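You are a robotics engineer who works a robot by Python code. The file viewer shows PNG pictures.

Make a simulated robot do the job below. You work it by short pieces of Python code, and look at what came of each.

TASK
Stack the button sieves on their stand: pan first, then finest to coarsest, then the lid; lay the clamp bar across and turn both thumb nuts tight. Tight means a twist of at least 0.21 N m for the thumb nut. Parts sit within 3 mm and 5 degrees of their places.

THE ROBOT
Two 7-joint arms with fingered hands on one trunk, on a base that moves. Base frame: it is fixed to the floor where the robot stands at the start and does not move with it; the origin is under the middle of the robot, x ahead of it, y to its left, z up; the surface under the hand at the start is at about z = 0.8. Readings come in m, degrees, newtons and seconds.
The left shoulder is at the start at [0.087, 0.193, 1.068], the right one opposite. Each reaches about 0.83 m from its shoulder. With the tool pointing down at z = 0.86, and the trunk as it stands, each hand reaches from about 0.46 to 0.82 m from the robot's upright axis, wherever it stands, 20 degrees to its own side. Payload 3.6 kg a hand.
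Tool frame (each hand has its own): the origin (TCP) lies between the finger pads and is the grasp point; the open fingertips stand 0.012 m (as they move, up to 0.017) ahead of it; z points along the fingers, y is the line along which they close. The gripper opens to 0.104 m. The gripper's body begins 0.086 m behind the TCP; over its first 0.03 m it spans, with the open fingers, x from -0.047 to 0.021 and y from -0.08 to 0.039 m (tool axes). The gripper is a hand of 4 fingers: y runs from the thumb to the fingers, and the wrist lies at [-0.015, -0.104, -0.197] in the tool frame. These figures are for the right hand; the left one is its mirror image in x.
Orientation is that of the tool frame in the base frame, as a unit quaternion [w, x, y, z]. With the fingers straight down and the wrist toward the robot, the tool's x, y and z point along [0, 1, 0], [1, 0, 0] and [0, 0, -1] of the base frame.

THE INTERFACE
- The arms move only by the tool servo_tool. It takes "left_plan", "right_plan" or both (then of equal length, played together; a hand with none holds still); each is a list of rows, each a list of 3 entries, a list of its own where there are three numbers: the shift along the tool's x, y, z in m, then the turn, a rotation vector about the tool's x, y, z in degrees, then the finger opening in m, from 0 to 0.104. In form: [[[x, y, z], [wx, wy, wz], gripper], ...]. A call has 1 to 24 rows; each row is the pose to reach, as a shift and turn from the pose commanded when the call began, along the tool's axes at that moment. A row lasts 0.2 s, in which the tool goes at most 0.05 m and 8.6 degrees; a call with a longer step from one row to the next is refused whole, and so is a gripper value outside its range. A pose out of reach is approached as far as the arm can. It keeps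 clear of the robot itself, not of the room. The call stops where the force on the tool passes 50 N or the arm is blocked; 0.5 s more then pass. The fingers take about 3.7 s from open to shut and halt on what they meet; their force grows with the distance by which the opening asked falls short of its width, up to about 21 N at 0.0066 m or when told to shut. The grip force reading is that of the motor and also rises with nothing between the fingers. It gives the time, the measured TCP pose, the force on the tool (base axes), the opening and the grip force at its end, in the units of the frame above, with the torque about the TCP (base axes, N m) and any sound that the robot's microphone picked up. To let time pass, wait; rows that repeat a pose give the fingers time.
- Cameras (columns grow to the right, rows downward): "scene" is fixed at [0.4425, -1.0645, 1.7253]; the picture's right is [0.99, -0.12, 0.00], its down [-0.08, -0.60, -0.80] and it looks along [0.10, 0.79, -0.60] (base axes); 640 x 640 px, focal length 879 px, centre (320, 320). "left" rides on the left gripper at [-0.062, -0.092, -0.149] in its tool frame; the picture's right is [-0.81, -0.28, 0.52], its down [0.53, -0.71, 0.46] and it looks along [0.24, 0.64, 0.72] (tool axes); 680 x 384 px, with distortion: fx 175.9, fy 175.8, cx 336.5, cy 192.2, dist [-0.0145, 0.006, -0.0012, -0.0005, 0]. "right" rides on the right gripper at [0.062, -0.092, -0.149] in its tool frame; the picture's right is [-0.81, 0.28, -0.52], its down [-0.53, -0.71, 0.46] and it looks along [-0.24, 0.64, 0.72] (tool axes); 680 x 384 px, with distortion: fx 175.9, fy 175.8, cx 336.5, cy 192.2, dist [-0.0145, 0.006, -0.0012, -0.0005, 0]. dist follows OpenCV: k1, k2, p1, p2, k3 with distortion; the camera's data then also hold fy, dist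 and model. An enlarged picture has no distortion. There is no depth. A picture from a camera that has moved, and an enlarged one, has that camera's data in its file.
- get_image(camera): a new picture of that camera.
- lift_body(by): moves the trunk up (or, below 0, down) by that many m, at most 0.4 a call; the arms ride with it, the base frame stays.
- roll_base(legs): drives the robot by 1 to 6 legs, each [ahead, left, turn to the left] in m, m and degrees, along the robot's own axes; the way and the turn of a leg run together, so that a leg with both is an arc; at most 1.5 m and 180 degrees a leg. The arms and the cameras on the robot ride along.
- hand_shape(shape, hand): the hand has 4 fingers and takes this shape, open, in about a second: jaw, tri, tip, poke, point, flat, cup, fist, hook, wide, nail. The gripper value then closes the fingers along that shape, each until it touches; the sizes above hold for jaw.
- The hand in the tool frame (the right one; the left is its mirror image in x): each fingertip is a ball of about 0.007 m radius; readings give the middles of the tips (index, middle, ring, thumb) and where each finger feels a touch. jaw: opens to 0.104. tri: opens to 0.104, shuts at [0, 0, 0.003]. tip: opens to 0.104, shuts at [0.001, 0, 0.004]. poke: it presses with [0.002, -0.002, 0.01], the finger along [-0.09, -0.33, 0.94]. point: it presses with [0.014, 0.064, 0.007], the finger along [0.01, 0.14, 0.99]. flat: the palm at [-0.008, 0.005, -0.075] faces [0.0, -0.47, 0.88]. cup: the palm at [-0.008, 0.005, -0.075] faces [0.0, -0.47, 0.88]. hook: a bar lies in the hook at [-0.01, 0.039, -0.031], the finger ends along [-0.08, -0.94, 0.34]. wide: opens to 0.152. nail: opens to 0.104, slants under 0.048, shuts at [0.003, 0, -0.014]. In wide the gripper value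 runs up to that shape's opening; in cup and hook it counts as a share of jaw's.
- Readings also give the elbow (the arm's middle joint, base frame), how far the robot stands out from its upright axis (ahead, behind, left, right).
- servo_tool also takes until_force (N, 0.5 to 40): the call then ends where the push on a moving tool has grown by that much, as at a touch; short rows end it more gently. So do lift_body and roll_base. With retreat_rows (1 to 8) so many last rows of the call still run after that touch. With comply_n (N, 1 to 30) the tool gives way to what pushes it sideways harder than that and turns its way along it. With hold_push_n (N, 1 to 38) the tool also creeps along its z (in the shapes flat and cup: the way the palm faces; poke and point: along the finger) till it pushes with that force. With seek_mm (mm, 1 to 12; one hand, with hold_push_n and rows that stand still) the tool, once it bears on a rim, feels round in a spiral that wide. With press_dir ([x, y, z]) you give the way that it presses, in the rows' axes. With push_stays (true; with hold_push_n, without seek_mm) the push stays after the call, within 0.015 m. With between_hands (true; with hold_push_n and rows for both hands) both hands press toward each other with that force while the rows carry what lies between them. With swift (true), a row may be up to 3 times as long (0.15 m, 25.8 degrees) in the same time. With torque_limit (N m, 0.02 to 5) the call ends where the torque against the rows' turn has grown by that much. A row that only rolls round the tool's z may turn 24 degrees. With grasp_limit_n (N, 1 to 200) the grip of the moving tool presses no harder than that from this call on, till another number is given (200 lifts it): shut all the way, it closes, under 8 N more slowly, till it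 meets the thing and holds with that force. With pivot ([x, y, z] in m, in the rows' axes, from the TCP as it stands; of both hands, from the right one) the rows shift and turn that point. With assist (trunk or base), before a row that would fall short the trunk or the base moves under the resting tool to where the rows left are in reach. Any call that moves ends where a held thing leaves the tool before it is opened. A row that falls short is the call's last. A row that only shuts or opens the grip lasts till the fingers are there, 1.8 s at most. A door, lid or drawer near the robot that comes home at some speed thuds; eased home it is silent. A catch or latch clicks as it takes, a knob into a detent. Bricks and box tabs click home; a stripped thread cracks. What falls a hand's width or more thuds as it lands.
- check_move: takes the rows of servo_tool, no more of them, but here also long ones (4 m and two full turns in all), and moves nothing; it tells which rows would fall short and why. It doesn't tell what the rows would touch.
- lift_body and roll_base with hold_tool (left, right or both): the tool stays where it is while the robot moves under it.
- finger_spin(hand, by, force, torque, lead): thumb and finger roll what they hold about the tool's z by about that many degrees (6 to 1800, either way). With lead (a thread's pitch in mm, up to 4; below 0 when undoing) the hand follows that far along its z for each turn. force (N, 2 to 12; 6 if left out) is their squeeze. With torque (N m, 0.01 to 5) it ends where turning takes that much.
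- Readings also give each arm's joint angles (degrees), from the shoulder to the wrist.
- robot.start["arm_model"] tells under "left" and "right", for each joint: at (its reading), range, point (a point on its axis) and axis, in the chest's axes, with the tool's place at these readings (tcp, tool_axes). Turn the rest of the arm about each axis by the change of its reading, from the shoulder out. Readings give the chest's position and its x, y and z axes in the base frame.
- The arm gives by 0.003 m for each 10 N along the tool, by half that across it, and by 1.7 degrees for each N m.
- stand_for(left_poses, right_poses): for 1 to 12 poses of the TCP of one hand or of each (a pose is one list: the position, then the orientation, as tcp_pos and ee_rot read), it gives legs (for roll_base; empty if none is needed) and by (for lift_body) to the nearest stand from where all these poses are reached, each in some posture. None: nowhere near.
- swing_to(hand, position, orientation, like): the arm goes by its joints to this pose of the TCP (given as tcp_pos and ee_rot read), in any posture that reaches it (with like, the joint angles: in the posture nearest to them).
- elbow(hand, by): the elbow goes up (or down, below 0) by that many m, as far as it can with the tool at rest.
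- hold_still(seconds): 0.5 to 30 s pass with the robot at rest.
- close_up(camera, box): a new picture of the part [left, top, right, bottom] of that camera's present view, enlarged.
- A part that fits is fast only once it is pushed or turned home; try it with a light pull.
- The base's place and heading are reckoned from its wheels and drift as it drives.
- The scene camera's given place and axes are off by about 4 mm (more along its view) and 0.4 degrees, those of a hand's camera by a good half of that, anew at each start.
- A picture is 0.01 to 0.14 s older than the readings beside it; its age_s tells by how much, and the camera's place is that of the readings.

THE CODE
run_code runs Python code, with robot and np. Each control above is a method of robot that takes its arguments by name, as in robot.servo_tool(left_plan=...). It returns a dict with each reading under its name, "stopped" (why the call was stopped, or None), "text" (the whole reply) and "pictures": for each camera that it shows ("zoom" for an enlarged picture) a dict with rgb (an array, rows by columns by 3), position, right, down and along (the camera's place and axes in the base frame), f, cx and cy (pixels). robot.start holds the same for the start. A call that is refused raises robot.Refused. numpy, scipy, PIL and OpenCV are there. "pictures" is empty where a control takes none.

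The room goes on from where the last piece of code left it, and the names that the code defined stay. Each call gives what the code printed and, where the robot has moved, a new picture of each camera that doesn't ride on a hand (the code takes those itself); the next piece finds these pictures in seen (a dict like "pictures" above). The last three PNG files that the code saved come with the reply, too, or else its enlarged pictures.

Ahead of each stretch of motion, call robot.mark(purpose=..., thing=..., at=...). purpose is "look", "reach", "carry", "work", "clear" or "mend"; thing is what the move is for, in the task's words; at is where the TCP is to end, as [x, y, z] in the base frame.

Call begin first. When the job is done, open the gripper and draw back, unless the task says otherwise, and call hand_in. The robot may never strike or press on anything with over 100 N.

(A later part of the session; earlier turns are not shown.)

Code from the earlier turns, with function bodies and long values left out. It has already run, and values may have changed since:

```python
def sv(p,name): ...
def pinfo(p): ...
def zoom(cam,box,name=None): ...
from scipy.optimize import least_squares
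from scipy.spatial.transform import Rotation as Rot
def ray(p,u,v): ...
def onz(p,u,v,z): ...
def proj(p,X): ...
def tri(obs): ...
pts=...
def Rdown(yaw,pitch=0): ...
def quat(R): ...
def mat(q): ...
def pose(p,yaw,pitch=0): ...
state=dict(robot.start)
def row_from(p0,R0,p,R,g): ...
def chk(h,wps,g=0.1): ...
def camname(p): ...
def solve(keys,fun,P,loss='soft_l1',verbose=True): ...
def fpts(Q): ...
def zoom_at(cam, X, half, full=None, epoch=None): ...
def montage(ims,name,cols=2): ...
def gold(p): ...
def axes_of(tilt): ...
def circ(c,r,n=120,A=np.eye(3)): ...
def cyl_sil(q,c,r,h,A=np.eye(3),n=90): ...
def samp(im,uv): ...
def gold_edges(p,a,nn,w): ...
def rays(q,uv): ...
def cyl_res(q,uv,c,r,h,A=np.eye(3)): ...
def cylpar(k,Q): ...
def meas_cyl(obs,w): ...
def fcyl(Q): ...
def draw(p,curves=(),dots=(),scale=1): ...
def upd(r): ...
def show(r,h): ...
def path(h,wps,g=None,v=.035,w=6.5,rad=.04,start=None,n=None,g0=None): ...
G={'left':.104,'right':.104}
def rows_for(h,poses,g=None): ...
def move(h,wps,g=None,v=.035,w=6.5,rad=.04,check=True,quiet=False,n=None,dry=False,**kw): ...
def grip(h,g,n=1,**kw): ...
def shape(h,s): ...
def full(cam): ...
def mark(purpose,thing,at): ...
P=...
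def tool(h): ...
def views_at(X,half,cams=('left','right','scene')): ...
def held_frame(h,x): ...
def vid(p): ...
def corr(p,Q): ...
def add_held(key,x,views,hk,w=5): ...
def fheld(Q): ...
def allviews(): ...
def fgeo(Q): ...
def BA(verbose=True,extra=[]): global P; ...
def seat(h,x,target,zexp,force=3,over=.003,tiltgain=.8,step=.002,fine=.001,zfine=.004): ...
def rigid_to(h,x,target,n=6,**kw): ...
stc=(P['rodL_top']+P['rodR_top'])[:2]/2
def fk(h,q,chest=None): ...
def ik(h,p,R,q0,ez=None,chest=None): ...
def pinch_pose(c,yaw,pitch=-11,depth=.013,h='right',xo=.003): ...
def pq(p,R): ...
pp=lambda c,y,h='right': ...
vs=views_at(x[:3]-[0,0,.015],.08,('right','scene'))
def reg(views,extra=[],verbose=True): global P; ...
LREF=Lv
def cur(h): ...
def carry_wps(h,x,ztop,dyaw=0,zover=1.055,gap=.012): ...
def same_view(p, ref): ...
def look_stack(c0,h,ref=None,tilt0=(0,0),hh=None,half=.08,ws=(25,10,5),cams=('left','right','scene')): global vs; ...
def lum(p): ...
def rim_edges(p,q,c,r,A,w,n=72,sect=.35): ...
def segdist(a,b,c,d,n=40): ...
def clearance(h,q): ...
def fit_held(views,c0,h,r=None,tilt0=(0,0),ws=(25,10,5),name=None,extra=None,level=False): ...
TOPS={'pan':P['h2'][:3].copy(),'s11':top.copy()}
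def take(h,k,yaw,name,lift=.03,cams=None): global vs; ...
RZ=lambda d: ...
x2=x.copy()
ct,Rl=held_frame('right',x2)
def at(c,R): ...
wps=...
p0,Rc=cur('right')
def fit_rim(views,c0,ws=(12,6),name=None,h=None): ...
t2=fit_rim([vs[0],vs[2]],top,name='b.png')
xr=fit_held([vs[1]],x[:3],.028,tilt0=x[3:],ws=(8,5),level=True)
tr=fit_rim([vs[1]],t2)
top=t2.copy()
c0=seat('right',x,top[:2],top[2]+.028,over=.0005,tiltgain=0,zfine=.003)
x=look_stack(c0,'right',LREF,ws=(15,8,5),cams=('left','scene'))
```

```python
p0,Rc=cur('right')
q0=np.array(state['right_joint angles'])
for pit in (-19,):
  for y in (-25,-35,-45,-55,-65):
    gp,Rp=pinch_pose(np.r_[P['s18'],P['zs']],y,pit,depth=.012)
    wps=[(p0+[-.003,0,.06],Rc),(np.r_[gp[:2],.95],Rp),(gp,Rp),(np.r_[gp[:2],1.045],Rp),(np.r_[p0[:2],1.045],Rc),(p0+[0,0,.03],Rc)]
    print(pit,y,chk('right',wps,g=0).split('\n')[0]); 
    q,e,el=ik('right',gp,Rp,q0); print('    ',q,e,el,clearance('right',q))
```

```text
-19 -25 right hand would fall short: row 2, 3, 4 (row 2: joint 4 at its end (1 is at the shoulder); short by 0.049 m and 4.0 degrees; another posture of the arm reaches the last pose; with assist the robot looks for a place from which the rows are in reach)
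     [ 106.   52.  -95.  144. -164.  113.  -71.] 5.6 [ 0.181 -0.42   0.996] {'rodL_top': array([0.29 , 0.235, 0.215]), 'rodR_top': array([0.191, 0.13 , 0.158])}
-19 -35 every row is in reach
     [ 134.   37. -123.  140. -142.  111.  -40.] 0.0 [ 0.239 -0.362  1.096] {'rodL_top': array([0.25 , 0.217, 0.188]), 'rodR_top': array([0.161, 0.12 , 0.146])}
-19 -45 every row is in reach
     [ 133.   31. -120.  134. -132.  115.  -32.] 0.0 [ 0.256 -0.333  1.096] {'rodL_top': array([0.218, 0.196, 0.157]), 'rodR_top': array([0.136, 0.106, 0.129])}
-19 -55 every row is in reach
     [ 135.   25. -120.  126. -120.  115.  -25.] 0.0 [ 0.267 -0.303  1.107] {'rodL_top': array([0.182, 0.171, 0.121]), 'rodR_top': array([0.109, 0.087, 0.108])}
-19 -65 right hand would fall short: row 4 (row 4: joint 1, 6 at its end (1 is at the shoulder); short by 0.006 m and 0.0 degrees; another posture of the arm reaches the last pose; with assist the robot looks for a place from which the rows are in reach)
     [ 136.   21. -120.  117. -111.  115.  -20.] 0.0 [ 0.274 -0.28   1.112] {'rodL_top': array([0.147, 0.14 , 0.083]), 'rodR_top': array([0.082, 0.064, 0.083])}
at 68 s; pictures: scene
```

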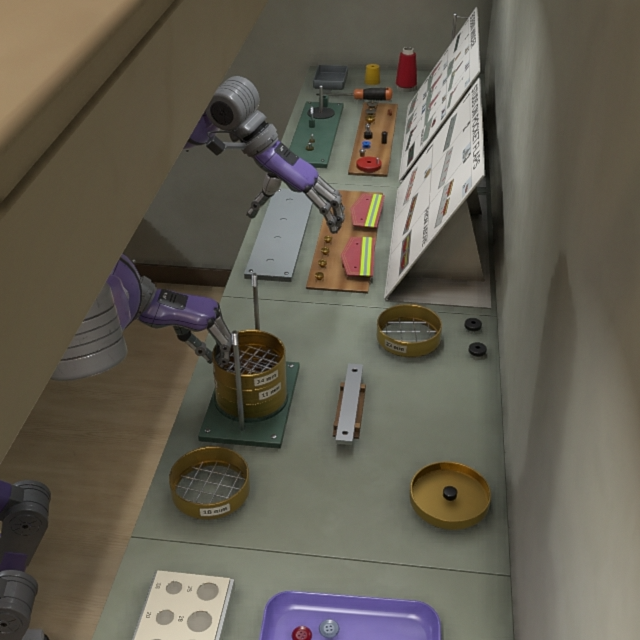

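```python
PP=-19
gp,Rp=pinch_pose(np.r_[P['s18'],P['zs']],-45,PP,depth=.012)
p0,Rc=cur('right')
mark('clear','14 mm sieve',p0+[0,0,.045])
r=upd(robot.servo_tool(right_plan=[[[0,0,0],[0,0,0],.024]])); G['right']=.024
p0,Rc=cur('right')
mark('reach','18 mm sieve',gp)
r=move('right',[(p0+[0,0,.045],Rc),(np.array([.362,-.06,.95]),Rdown(-24,PP)),(gp+[0,0,.10],Rp),(gp+[0,0,.055],Rp)],rad=.025)
print(gp,clearance('right',state['right_joint angles']))
x=look_stack(x[:3],'right',LREF,ws=(10,5),cams=('left','scene'))
R1=full('right'); v18=zoom_at('right',np.r_[P['s18'],.82],.07,R1)
draw(v18,[(cyl_sil(corr(v18,P),*cylpar('s18',P),n=300)[0],'cyan')]).save('b.png')
```

```text
stopped: None
  t: 72.4
  right_tcp_pos: [0.3531, -0.1762, 0.8793]
  right_ee_rot: [0.153, 0.911, 0.377, 0.066]
  right_contact_force: [0.7, -0.3, 0.5]
  right_torque: [-0.02, 0.0, 0.01]
  right_finger_gap: 0.0252
  right_grip_force: 0.0
  right_shape: wide
  right_fingertips: [[0.0059, 0.0188, 0.0029], [-0.0119, 0.0187, 0.0038], [-0.0276, 0.0194, -0.0003], [-0.0006, -0.02, 0.0026]]
  right_joint angles: [147.7, 30.2, -122.0, 136.2, -120.0, 109.9, -32.3]
  right_elbow: [0.2429, -0.3283, 1.1651]
  right joints allow a turn about the tool's z of: [240.0, -30.0]
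  robot x, y, heading: [-0.1118, -0.0018, 0.1]
  chest position: [-0.0403, -0.0006, 1.0796]
[ 0.3501 -0.1762  0.8226] {'rodL_top': array([0.225, 0.195, 0.155]), 'rodR_top': array([0.148, 0.103, 0.124])}
centre [ 0.455  -0.039   0.9023] bottom [ 0.4548 -0.0389  0.8673] tilt deg [0.1875 0.3413] res [(39, 21, 0.32), (47, 20, 0.19)]
at 72 s; pictures: scene, a.png, b.png
```

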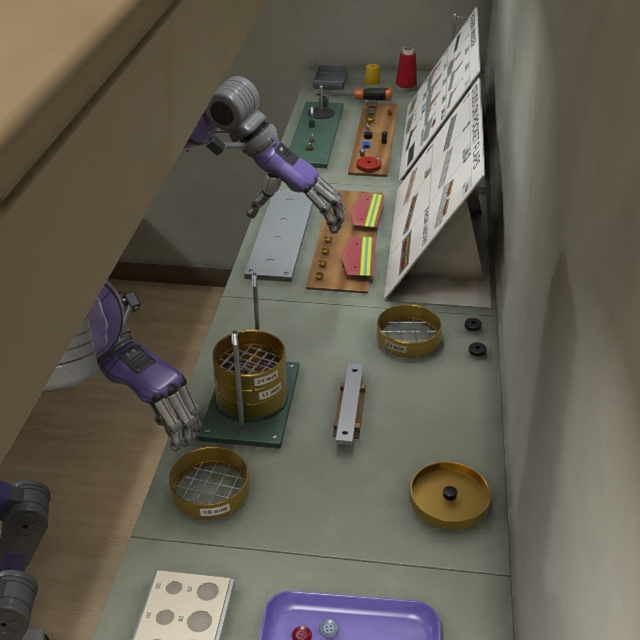

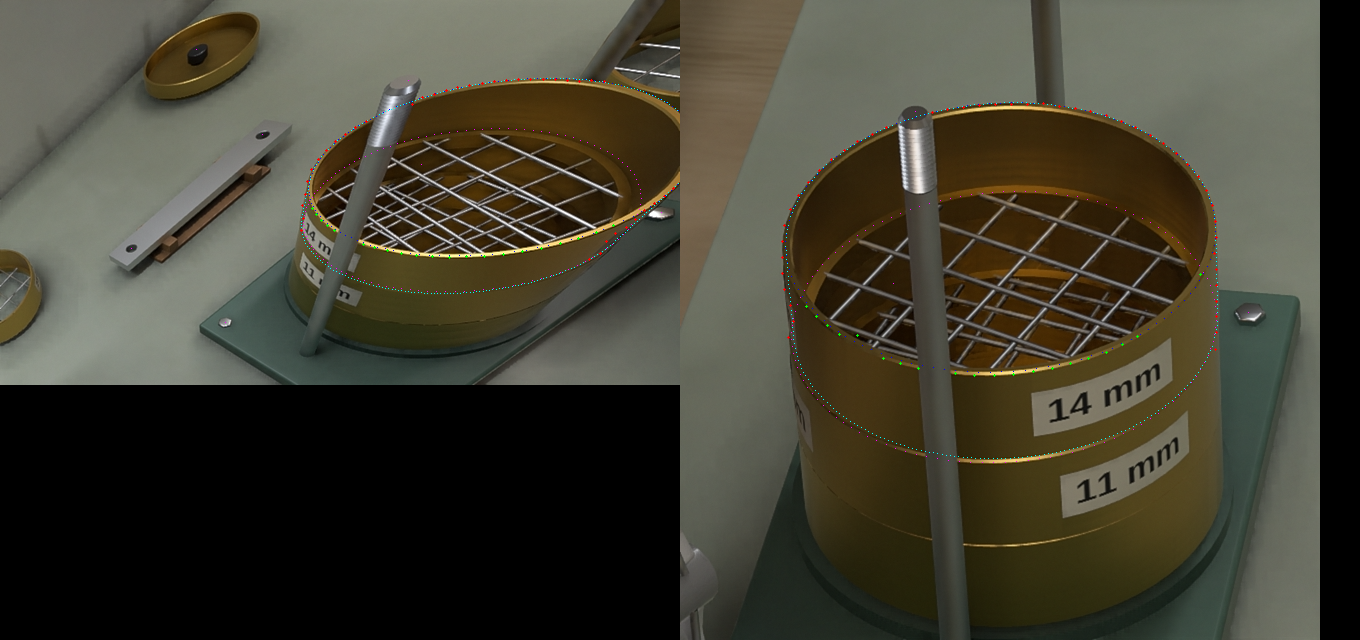

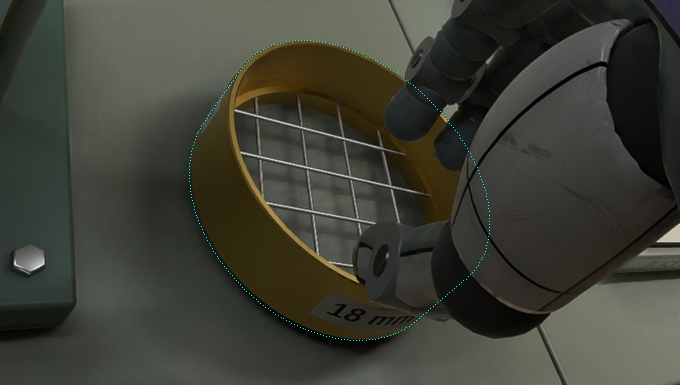

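```python
top=x[:3].copy(); TOPS['s14']=top.copy()
def blend(a,b,k):
    return a[0]+(b[0]-a[0])*k, a[1]@Rot.from_rotvec(Rot.from_matrix(a[1].T@b[1]).as_rotvec()*k).as_matrix()
CMD={'right':blend((gp+[0,0,.055],Rp),cur('right'),.6),'left':cur('left')}
def rows_for(h,poses,g=None,rel=False):
    p0,R0=cur(h) if rel else CMD[h]; g=G[h] if g is None else g
    return [row_from(p0,R0,p,R,g[i] if isinstance(g,(list,np.ndarray)) else g) for i,(p,R) in enumerate(poses)]
def after(h,rows,r,kw):
    G[h]=rows[-1][2]
    p0,R0=CMD[h]; new=(p0+R0@rows[-1][0],R0@Rot.from_rotvec(rows[-1][1],degrees=True).as_matrix())
    m=cur(h)
    if r['stopped'] or any(k in kw for k in('hold_push_n','comply_n')): CMD[h]=m
    else:
        print('  measured - commanded mm',np.round((m[0]-new[0])*1000,1),'deg',np.round(Rot.from_matrix(m[1]@new[1].T).as_rotvec(degrees=True),2))
        CMD[h]=blend(new,m,.35 if np.linalg.norm(rows[-1][0])>1e-6 else 0)
def play(h,rows,**kw):
    r=upd(robot.servo_tool(**{h+'_plan':rows},**kw)); after(h,rows,r,kw); return r
def move(h,wps,g=None,v=.035,w=6.5,rad=.04,check=True,quiet=False,n=None,dry=False,**kw):
    poses=path(h,wps,v=v,w=w,rad=rad,n=n,start=CMD[h])
    assert len(poses)<=24,len(poses)
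    rows=rows_for(h,poses,g)
    if check or dry:
        t=robot.check_move(**{h+'_plan':rows})['text']
        if dry: print(len(rows),t.split('\n')[0]); return
        assert t.startswith('every row'),t
    r=play(h,rows,**kw)
    if not quiet or r['stopped']: show(r,h)
    return r
def grip(h,g,n=1,quiet=False,**kw):
    r=play(h,[[[0,0,0],[0,0,0],g]]*n,**kw)
    if not quiet: show(r,h)
    return r
x=take('right','s18',-45,'18 mm sieve',lift=.04)
x2=x.copy(); ct,Rl=held_frame('right',x2)
wps=[at(np.r_[x[:2],1.055],Rl),at(np.r_[top[:2],1.055],RZ(33)@Rl),at(top+[0,0,.035+.008],RZ(33)@Rl)]
move('right',wps,rad=.025,dry=True)
```

```text
measured - commanded mm [-2.2 -0.8 -0. ] deg [ 0.07 -0.33 -0.08]
[ 0.3501 -0.1762  0.8226] [ 0.348  -0.177   0.8226] [0.6, -0.3, 0.6] {'rodL_top': array([0.215, 0.196, 0.156]), 'rodR_top': array([0.134, 0.105, 0.127])}
  measured - commanded mm [-1.6 -0.7 -0.1] deg [ 0.25 -0.11  0.07]
stopped: None
  t: 75.5
  right_tcp_pos: [0.3488, -0.1769, 0.8226]
  right_ee_rot: [0.151, 0.911, 0.378, 0.066]
  right_contact_force: [1.3, -0.9, -0.6]
  right_mean force: [0.1, 0.01, 0.05]
  right_torque: [0.03, 0.0, -0.01]
  right_finger_gap: 0.0001
  right_grip_force: 15.1
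  right_shape: wide
  right_fingertips: [[0.0055, 0.0045, 0.0033], [-0.0104, 0.0052, 0.0041], [-0.0271, 0.0168, -0.0011], [-0.0005, -0.008, 0.0031]]
  right_touch: [[0.0067, 0.0013, 0.0028], [-0.0121, 0.001, 0.0036], -, [0.0001, -0.002, 0.0042]]
  right_joint angles: [139.7, 27.3, -127.0, 133.8, -127.2, 109.3, -26.8]
  right_elbow: [0.2591, -0.315, 1.1297]
  right joints allow a turn about the tool's z of: [240.0, -110.0]
  robot x, y, heading: [-0.1118, -0.0018, 0.1]
  chest position: [-0.0403, -0.0006, 1.0795]
  measured - commanded mm [-0.4  1.6 -0.5] deg [-0.04  0.09 -0.12]
centre [ 0.3819 -0.2145  0.8699] bottom [ 0.3812 -0.2139  0.8349] tilt deg [1.108  1.1833] res [(40, 12, 0.54), (71, 26, 0.26)]
in tool [-0.003   0.0517  0.0094]
16 every row is in reach
at 77 s; pictures: scene, a.png
```

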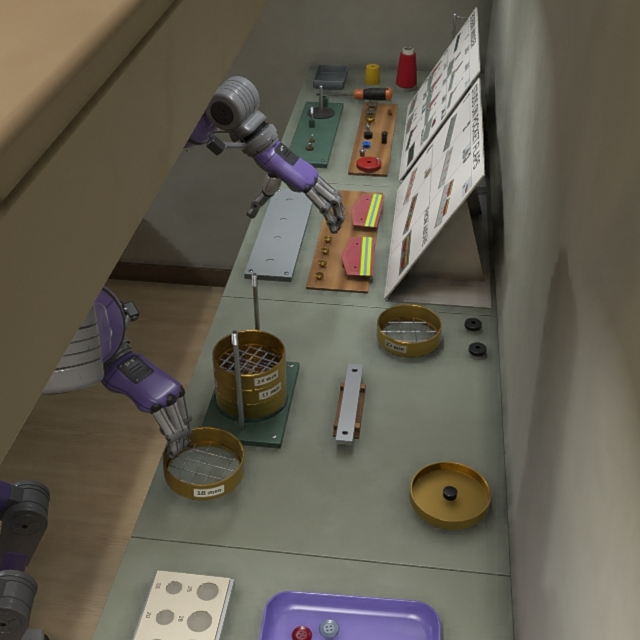

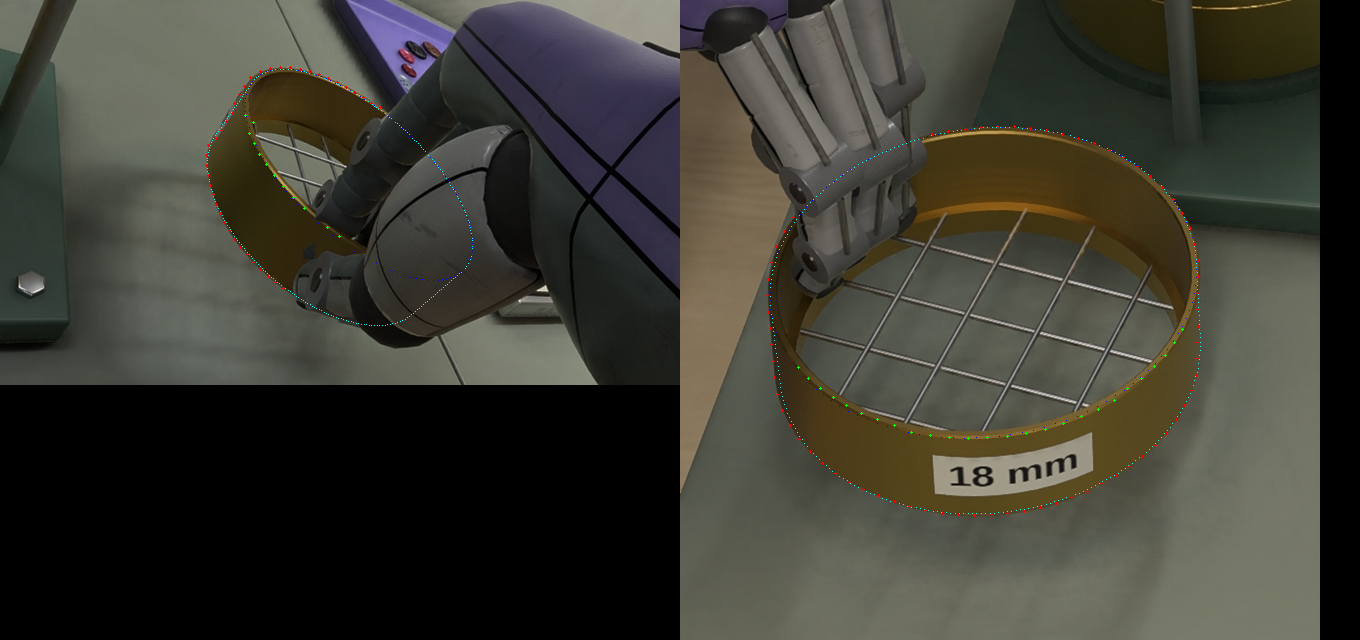

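```python
print(state.get('right_touch'),state['right_fingertips'])
wps=[at(np.r_[x[:2],1.06],Rl),at(np.r_[top[:2],1.06],RZ(33)@Rl),at(top+[0,0,.035+.008],RZ(33)@Rl)]
mark('carry','18 mm sieve',wps[-1][0]-[0,0,.015])
r=move('right',wps,rad=.025,v=.03)
p0,Rc=cur('right'); c0=p0+Rc@ct; print(c0,top)
x=look_stack(c0,'right',LREF,ws=(25,12,8,5),cams=('left','scene'))
t2=fit_rim(vs,top)
print('in tool',Rc.T@(x[:3]-p0))
```

```text
[[0.0058, 0.0023, 0.001], [-0.0135, 0.001, 0.0021], None, [-0.0003, -0.0022, 0.0038]] [[0.0055, 0.0045, 0.0033], [-0.0122, 0.0052, 0.0045], [-0.0274, 0.0147, -0.0001], [-0.0005, -0.008, 0.0031]]
  measured - commanded mm [ 1.4 -0.2 -2. ] deg [0.09 0.19 0.26]
stopped: None
  t: 81.0
  right_tcp_pos: [0.4073, -0.025, 0.934]
  right_ee_rot: [0.135, 0.764, 0.621, 0.114]
  right_contact_force: [0.6, 0.8, -1.4]
  right_torque: [0.02, 0.05, 0.0]
  right_finger_gap: 0.0001
  right_grip_force: 15.1
  right_shape: wide
  right_fingertips: [[0.0042, 0.0044, 0.0039], [-0.0122, 0.0052, 0.0045], [-0.0266, 0.0136, 0.0007], [-0.0005, -0.008, 0.0031]]
  right_touch: [[0.0057, 0.0015, 0.0006], [-0.0121, 0.0007, 0.0024], -, [-0.0018, -0.0029, 0.0047]]
  right_joint angles: [147.9, 21.1, -109.0, 126.6, -129.7, 95.4, -60.8]
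  right_elbow: [0.2591, -0.2773, 1.1803]
  right joints allow a turn about the tool's z of: [260.0, -80.0]
  robot x, y, heading: [-0.1118, -0.0018, 0.1]
  chest position: [-0.0399, 0.0003, 1.079]
[ 0.4565 -0.039   0.9431] [ 0.455  -0.039   0.9023]
centre [ 0.4566 -0.039   0.9455] bottom [ 0.4557 -0.0396  0.9105] tilt deg [-0.8989  1.5588] res [(43, 16, 0.26), (40, 15, 0.12)]
rim [ 0.4552 -0.039   0.9019] [(16, 31, 0.38), (16, 20, 0.39)]
in tool [-0.003   0.0527  0.0072]
at 81 s; pictures: scene, a.png
```

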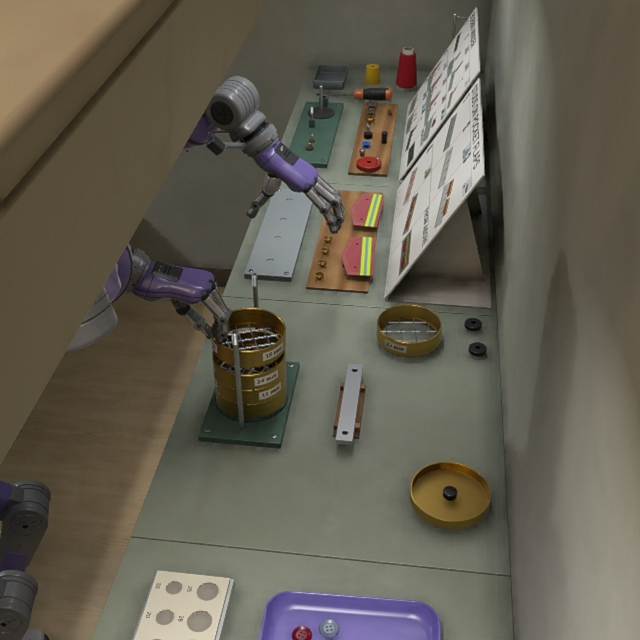

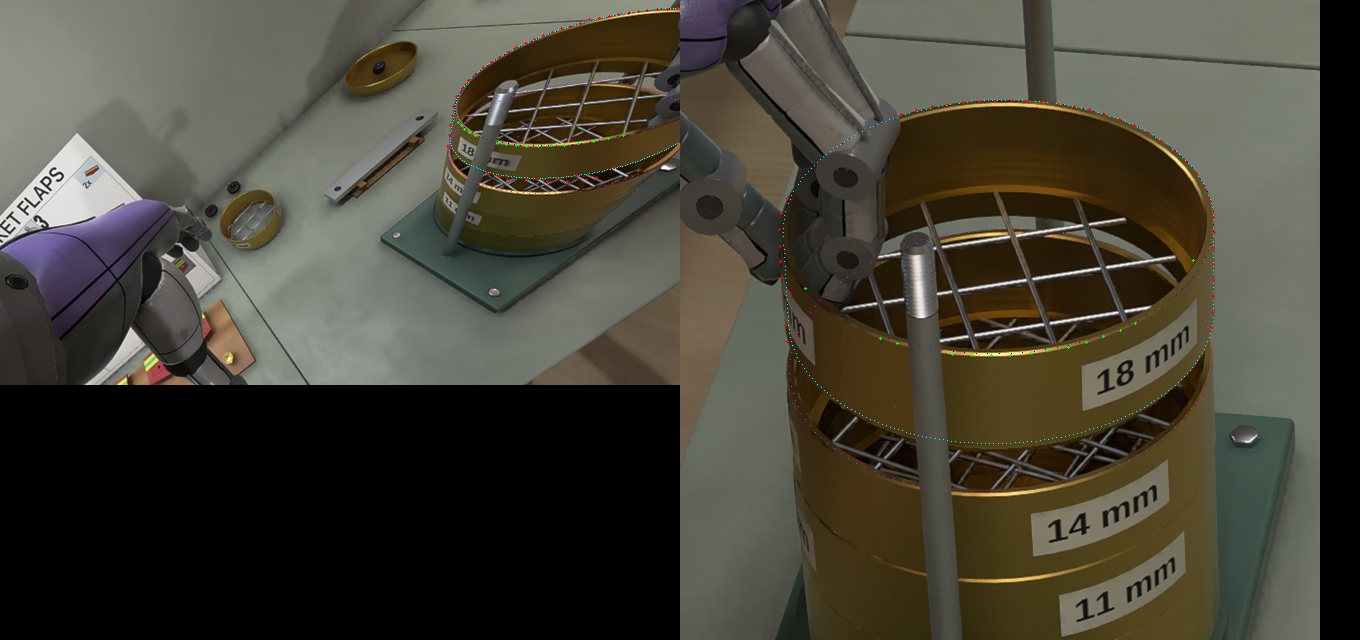

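```python
def seat(h,x,target,zexp,force=3,over=.001,tiltgain=.8,step=.002,fine=.001,zfine=.003,H=.035):
    p0,Rc=cur(h); A=axes_of(x[3:]); b=x[:3]-A[:,2]*H; bt=Rc.T@(b-p0)
    zs=[b[2]-.002,b[2]-.004]
    while zs[-1]>zexp-H-over+1e-5: zs.append(max(zs[-1]-(step if zs[-1]>zexp-H+zfine else fine),zexp-H-over))
    poses=[]
    for i,z in enumerate(zs):
        s=min(1,(i+1)/2); Ri=axes_of(np.array(x[3:])*tiltgain*s).T@Rc
        poses.append((np.r_[b[:2]+(np.array(target)-b[:2])*s,z]-Ri@bt,Ri))
    r=play(h,rows_for(h,poses),until_force=force); show(r,h)
    p1,R1=cur(h); c=p1+R1@Rc.T@(x[:3]-p0); print('part by hand',c)
    return c
def rigid_to(h,x,target,n=6,H=.035,**kw):
    p0,Rc=cur(h); A=axes_of(x[3:]); b=x[:3]-A[:,2]*H; bt=Rc.T@(b-p0); b1=np.array(target)-[0,0,H]
    poses=[]
    for i in range(1,n+1):
        s=i/n; sx=min(1,2*s); Ri=axes_of(np.array(x[3:])*s).T@Rc
        poses.append((b+(b1-b)*[sx,sx,s]-Ri@bt,Ri))
    r=play(h,rows_for(h,poses,rel=True),**kw); show(r,h)
top=t2.copy()
c0=seat('right',x,top[:2]+(stc-top[:2])*.3,top[2]+.028)
x=look_stack(c0,'right',LREF,ws=(15,8,5),cams=('left','scene'))
```

```text
stopped: stopped in row 10 (right hand): the force on the tool changed by as much as was asked; the commanded pose now lies on the row's line, as far along as the tool got
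  t: 83.8
  right_tcp_pos: [0.4046, -0.0246, 0.9183]
  right_ee_rot: [0.14, 0.764, 0.618, 0.124]
  right_contact_force: [-0.9, 0.4, 0.8]
  right_torque: [0.0, 0.08, -0.01]
  right_finger_gap: 0.0001
  right_grip_force: 14.8
  right_shape: wide
  right_fingertips: [[0.0024, 0.0045, 0.005], [-0.0111, 0.0046, 0.0036], [-0.0271, 0.0133, -0.0003], [-0.0024, -0.0073, 0.0027]]
  right_touch: [[0.0021, 0.0013, 0.002], [-0.0122, -0.0002, 0.0027], [-0.0299, 0.0083, -0.0022], [-0.0013, -0.0028, 0.0044]]
  right_joint angles: [146.4, 20.1, -111.7, 127.3, -133.2, 95.6, -57.4]
  right_elbow: [0.2644, -0.2744, 1.1748]
  right joints allow a turn about the tool's z of: [260.0, -80.0]
  robot x, y, heading: [-0.1118, -0.0018, 0.1]
  chest position: [-0.0394, -0.0006, 1.0802]
  stopped in row 10 (right hand): the force on the tool changed by as much as was asked; the commanded pose now lies on the row's line, as far along as the tool got
part by hand [ 0.4536 -0.0388  0.9308]
centre [ 0.4556 -0.0401  0.9299] bottom [ 0.4555 -0.0399  0.8949] tilt deg [0.1976 0.0824] res [(35, 17, 0.29), (40, 13, 0.14)]
at 84 s; pictures: scene, a.png
```

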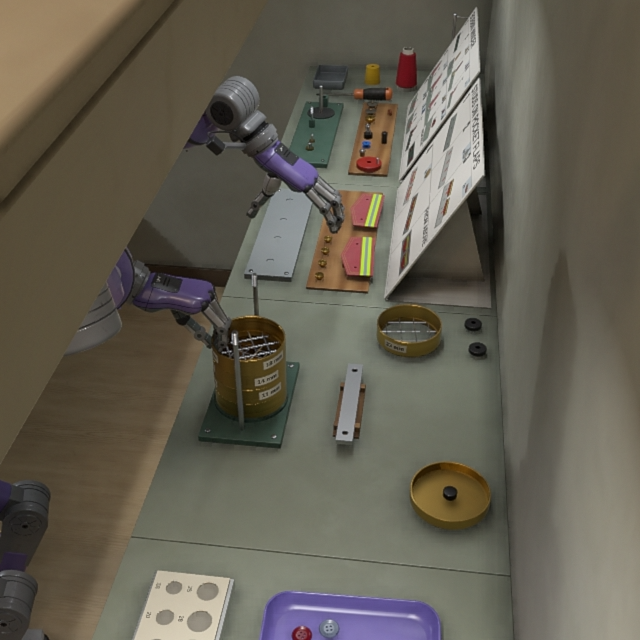

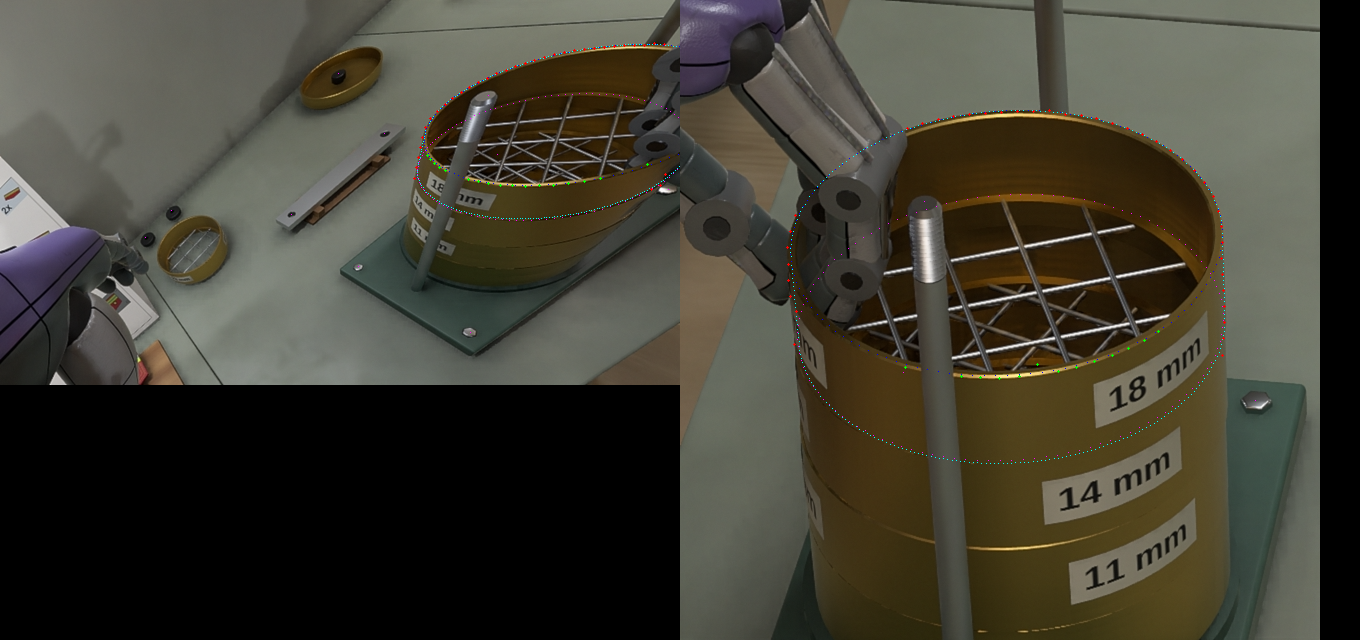

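```python
def rod_edges(p,q,t,zs,w=4,r=.004):
    gold(p); H,W=p['rgb'].shape[:2]; out=[]
    v=(t-q['position'])[:2]; d=np.linalg.norm(v); v/=d; tt=np.array([-v[1],v[0]]); s_=r/d; s=np.arange(-w,w+.01,.25)
    for sg in (-1,1):
        n=np.r_[sg*tt*np.sqrt(1-s_*s_)-v*s_,0]
        X=np.array([np.r_[t[:2],z]+n*r for z in zs]); a=proj(q,X); e=a[-1]-a[0]; e/=np.linalg.norm(e); m=np.array([e[1],-e[0]])
        for x0 in a:
            U=x0+s[:,None]*m
            if U.min()<3 or U[:,0].max()>W-3 or U[:,1].max()>H-3: continue
            col=np.stack([np.mean([samp(p['_a'][...,c],U+e*j) for j in(-2,-1,0,1,2)],0) for c in range(3)],1)
            gr=np.linalg.norm(np.gradient(col,axis=0),axis=1); i=gr.argmax()
            if gr[i]>1 and 0<i<len(s)-1: out.append(U[i])
    return np.array(out).reshape(-1,2)
def rod_res(q,uv,t,r):
    o,d=rays(q,uv); n=np.c_[-d[:,1],d[:,0]]; n/=np.linalg.norm(n,axis=1)[:,None]
    return np.abs(n@(t[:2]-o[:2]))-r
Sr=[zoom_at('scene',P[k]-[0,0,.04],.03) for k in('rodL_top','rodR_top')]
for k,p in zip(('rodL_top','rodR_top'),Sr):
    q=corr(p,P)
    for zs in ([np.linspace(.955,.99,20)]+([np.linspace(.88,.93,20)] if k=='rodR_top' else [])):
        uv=rod_edges(p,q,P[k],zs,6)
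        s=least_squares(lambda a:rod_res(q,uv,np.array([a[0],P[k][1]]),a[1])/.0001,[P[k][0],.004],loss='cauchy',x_scale=1e-3).x; print(k,P[k],s,len(uv))
montage([draw(p,[(proj(corr(p,P),circ(P[k],.003,40)),'red')]) for k,p in zip(('rodL_top','rodR_top'),Sr)],'a.png')
```

```text
rodL_top [0.4712 0.0297 0.9958] [0.4712 0.0038] 40
rodR_top [ 0.436  -0.1089  0.9957] [0.4358 0.0039] 40
rodR_top [ 0.436  -0.1089  0.9957] [0.4358 0.0038] 40
at 84 s; pictures: a.png
```

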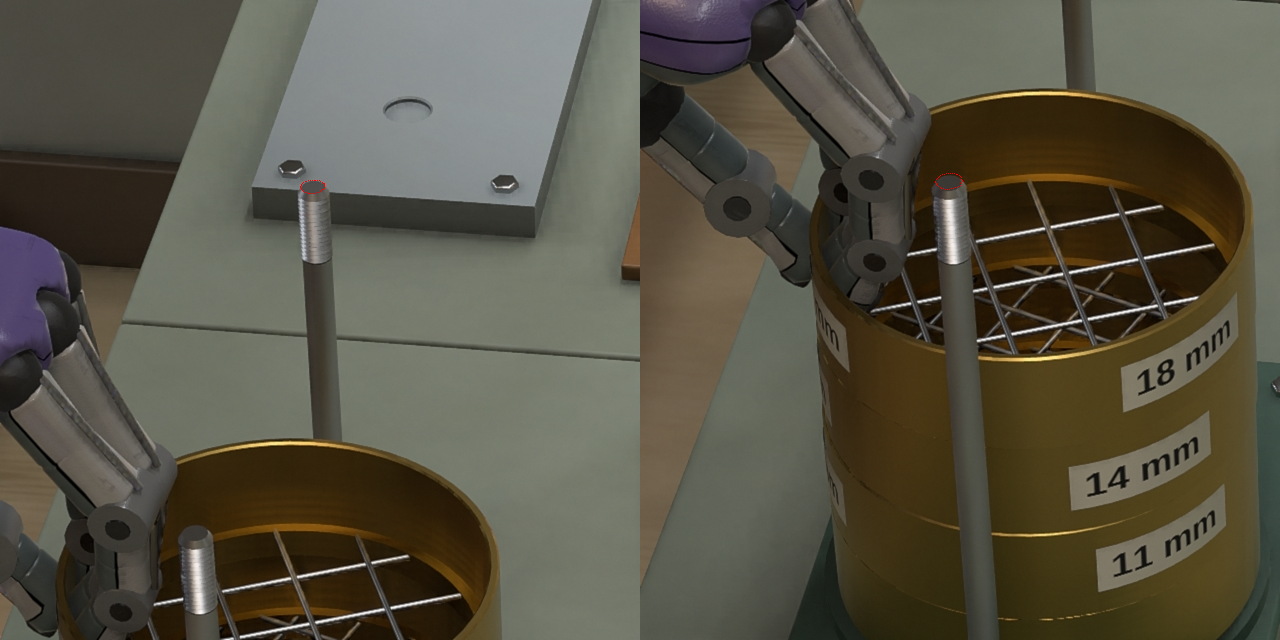

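```python
p0,Rc=cur('right')
mark('carry','18 mm sieve',p0+[-.0016,0,0])
r=play('right',rows_for('right',[(p0+[-.0008,.0001,0],Rc),(p0+[-.0016,.0002,0],Rc)],rel=True))
RSB=np.array([.56,-.32,.885]); RRSB=Rdown(-3,-17)
mark('clear','18 mm sieve',RSB)
grip('right',.024,quiet=True)
p0,Rc=cur('right')
r=move('right',[(np.r_[p0[:2],1.04],Rc),(np.array([.485,-.19,1.035]),RRSB),(RSB,RRSB)],rad=.035,g=.034)
x=look_stack(x[:3],'right',LREF,ws=(10,5),cams=('left','scene'))
```

```text
measured - commanded mm [ 1.3 -0.5 -0. ] deg [0.07 0.06 0.09]
  measured - commanded mm [ 0.6 -0.2 -0. ] deg [-0.13 -0.1   0.03]
  measured - commanded mm [ 2.1  1.  -0.9] deg [ 0.29  0.23 -0.07]
stopped: None
  t: 89.8
  right_tcp_pos: [0.5634, -0.3184, 0.8842]
  right_ee_rot: [0.104, 0.718, 0.681, 0.102]
  right_contact_force: [0.1, 0.3, 0.6]
  right_torque: [0.02, -0.01, -0.01]
  right_finger_gap: 0.0323
  right_grip_force: 0.1
  right_shape: wide
  right_fingertips: [[0.006, 0.0241, 0.004], [-0.0114, 0.0239, 0.0032], [-0.0272, 0.0244, -0.0003], [0.0009, -0.0242, 0.0026]]
  right_joint angles: [130.5, 61.9, -103.0, 94.5, -130.4, 42.7, -122.9]
  right_elbow: [0.145, -0.4521, 1.08]
  right joints allow a turn about the tool's z of: [140.0, -20.0]
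  robot x, y, heading: [-0.1118, -0.0018, 0.1]
  chest position: [-0.0398, -0.0002, 1.0796]
centre [ 0.4537 -0.0402  0.9299] bottom [ 0.4535 -0.0399  0.8949] tilt deg [0.36  0.339] res [(34, 19, 0.32), (47, 20, 0.1)]
at 90 s; pictures: scene, a.png
```

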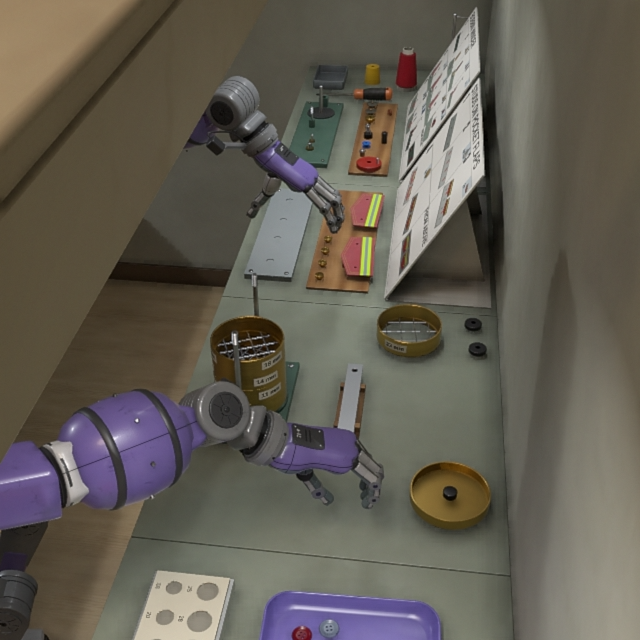

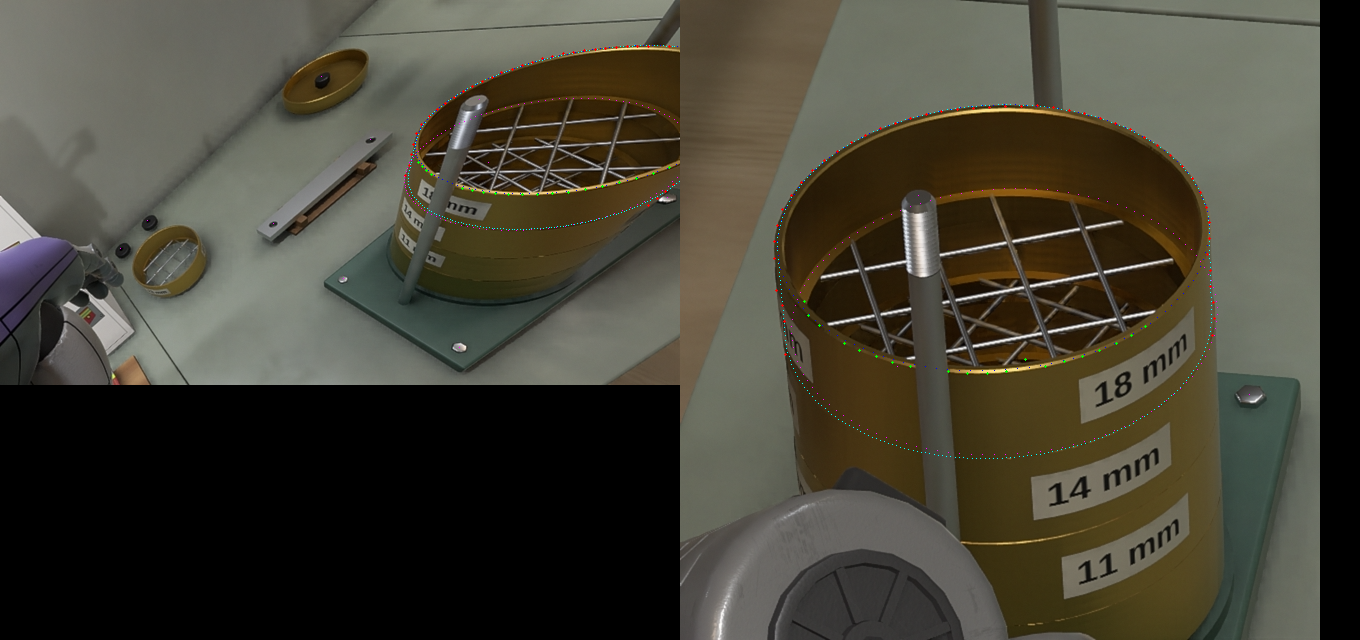

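```python
top=x[:3].copy(); TOPS['s18']=top.copy()
CMD['left']=cur('left')
gp,Rp=pinch_pose(np.r_[P['s23'],P['zs']],-22,PP,depth=.012,h='left')
q,e,el=ik('left',gp,Rp,np.array(state['left_joint angles'])); print(q,e,el,clearance('left',q))
mark('reach','23 mm sieve',gp)
r=move('left',[(gp+[-.02,.008,.09],Rp),(gp+[0,0,.055],Rp)],g=.024,n=14)
L1=full('left'); v=zoom_at('left',np.r_[P['s23'],.82],.07,L1)
draw(v,[(cyl_sil(corr(v,P),*cylpar('s23',P),n=300)[0],'cyan')]).save('b.png')
Ln=zoom_at('left',(P['nut1']+P['nut2'])/2+[0,0,.03],.16,L1)
draw(Ln,[],[(proj(corr(Ln,P),P[k]),'red') for k in pts],2).save('a.png'); sv(L1,'c.png')
```

```text
[107.  23. -71.  53.  63. -34.   9.] 0.0 [0.263 0.289 0.988] {'rodL_top': array([0.115, 0.114, 0.06 ]), 'rodR_top': array([0.256, 0.255, 0.198])}
  measured - commanded mm [0.6 1.3 1.3] deg [0.01 0.1  0.26]
stopped: None
  t: 93.1
  left_tcp_pos: [0.679, 0.1099, 0.879]
  left_ee_rot: [0.136, 0.816, 0.554, 0.092]
  left_contact_force: [-1.1, -0.4, -0.1]
  left_torque: [0.0, -0.01, 0.03]
  left_finger_gap: 0.0251
  left_grip_force: 0.1
  left_shape: wide
  left_fingertips: [[-0.0058, 0.0194, 0.0036], [0.0105, 0.019, 0.0038], [0.0275, 0.0194, -0.0005], [0.0007, -0.0203, 0.0032]]
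  left_joint angles: [111.5, 24.4, -69.9, 55.8, 63.2, -39.8, 10.6]
  left_elbow: [0.2677, 0.2964, 1.0124]
  left joints allow a turn about the tool's z of: [30.0, -80.0]
  robot x, y, heading: [-0.1118, -0.0018, 0.1]
  chest position: [-0.0395, -0.0013, 1.0797]
at 93 s; pictures: scene, b.png, a.png, c.png
```

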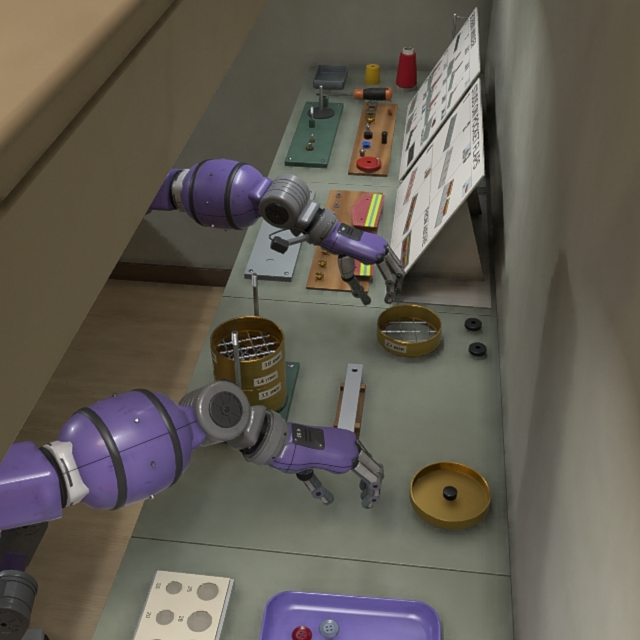

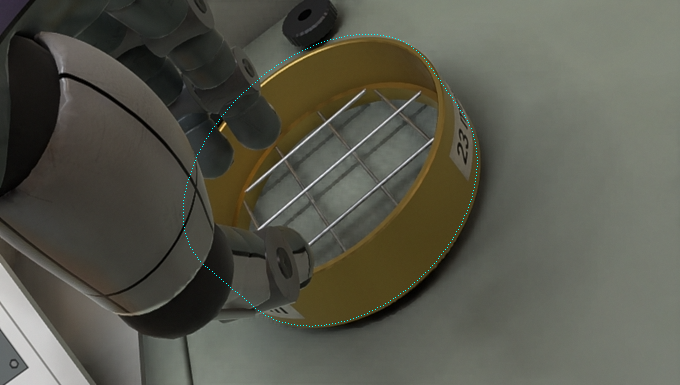

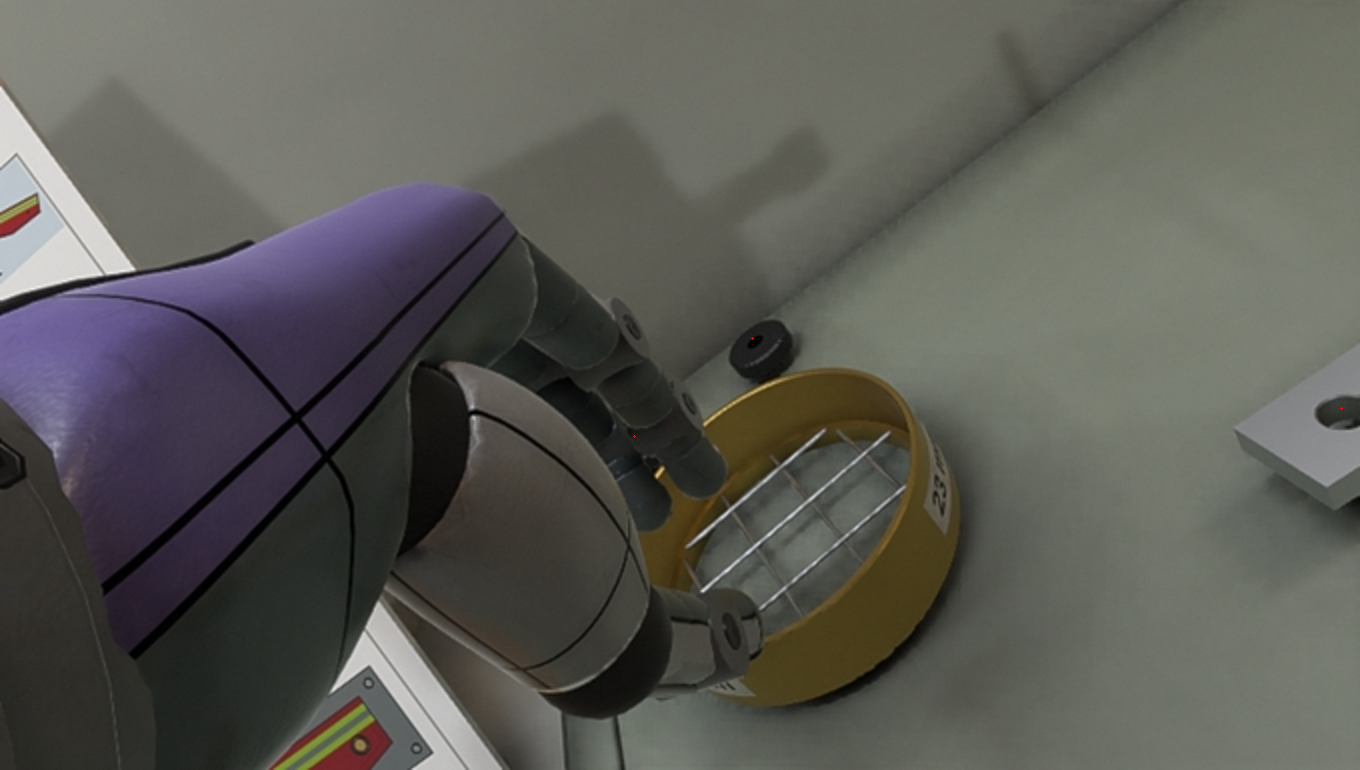

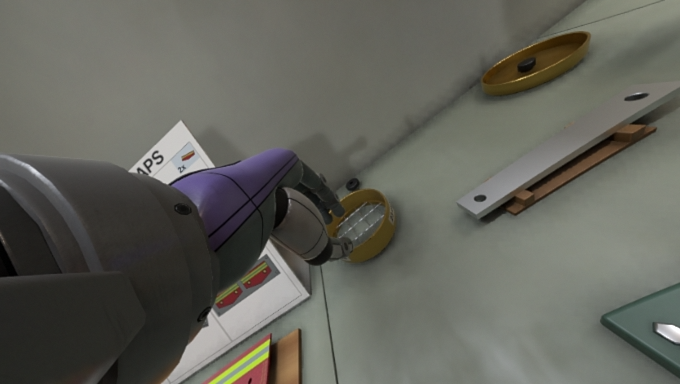

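```python
L23=L1
Lnut=zoom_at('left',P['nut2'],.02,L1); Lknob=zoom_at('left',P['knob'],.03,L1); Rknob=zoom_at('right',P['knob'],.03,full('right'))
montage([Lnut['rgb'],Lknob['rgb'],Rknob['rgb']],'b.png')
x=take('left','s23',-22,'23 mm sieve',lift=.04)
ct,Rl=held_frame('left',x)
wps=[at(np.r_[x[:2]-[.003,0],.97],Rl),at([.65,.055,1.06],Rl),at(np.r_[top[:2],1.06],RZ(3)@Rl),at(top+[0,0,.035+.008],RZ(3)@Rl)]
move('left',wps,rad=.025,dry=True)
```

```text
measured - commanded mm [ 0.  -2.3 -2.5] deg [0.01 0.1  0.26]
[0.6778 0.1078 0.8226] [0.6778 0.1055 0.8201] [0.4, -0.4, 1.2] {'rodL_top': array([0.113, 0.113, 0.06 ]), 'rodR_top': array([0.255, 0.254, 0.198])}
  measured - commanded mm [-0.3  0.4 -0.5] deg [0.   0.06 0.17]
stopped: None
  t: 96.2
  left_tcp_pos: [0.6781, 0.1082, 0.8213]
  left_ee_rot: [0.136, 0.816, 0.554, 0.092]
  left_contact_force: [-0.3, 0.8, 0.1]
  left_mean force: [0.27, 0.02, 0.22]
  left_torque: [0.0, 0.07, 0.0]
  left_finger_gap: 0.0
  left_grip_force: 15.4
  left_shape: wide
  left_fingertips: [[-0.0075, 0.004, 0.0041], [0.0099, 0.0054, 0.0041], [0.0265, 0.014, -0.0002], [-0.0005, -0.0072, 0.0018]]
  left_touch: [[-0.0074, -0.0008, 0.002], [0.0113, 0.0002, 0.0021], [0.0304, 0.0096, -0.0015], [-0.0006, -0.0031, 0.0038]]
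  left_joint angles: [106.3, 22.6, -69.8, 52.3, 61.4, -34.3, 9.2]
  left_elbow: [0.2645, 0.2857, 0.984]
  left joints allow a turn about the tool's z of: [0.0, -80.0]
  robot x, y, heading: [-0.1118, -0.0018, 0.1]
  chest position: [-0.0395, -0.0013, 1.0797]
  measured - commanded mm [-0.7 -0.5 -0.9] deg [0.09 0.06 0.01]
centre [0.7238 0.0918 0.8747] bottom [0.7246 0.092  0.8397] tilt deg [ 0.2234 -1.2492] res [(41, 9, 0.29), (58, 27, 0.27)]
in tool [0.0034 0.0513 0.0023]
17 every row is in reach
at 98 s; pictures: scene, b.png, a.png
```

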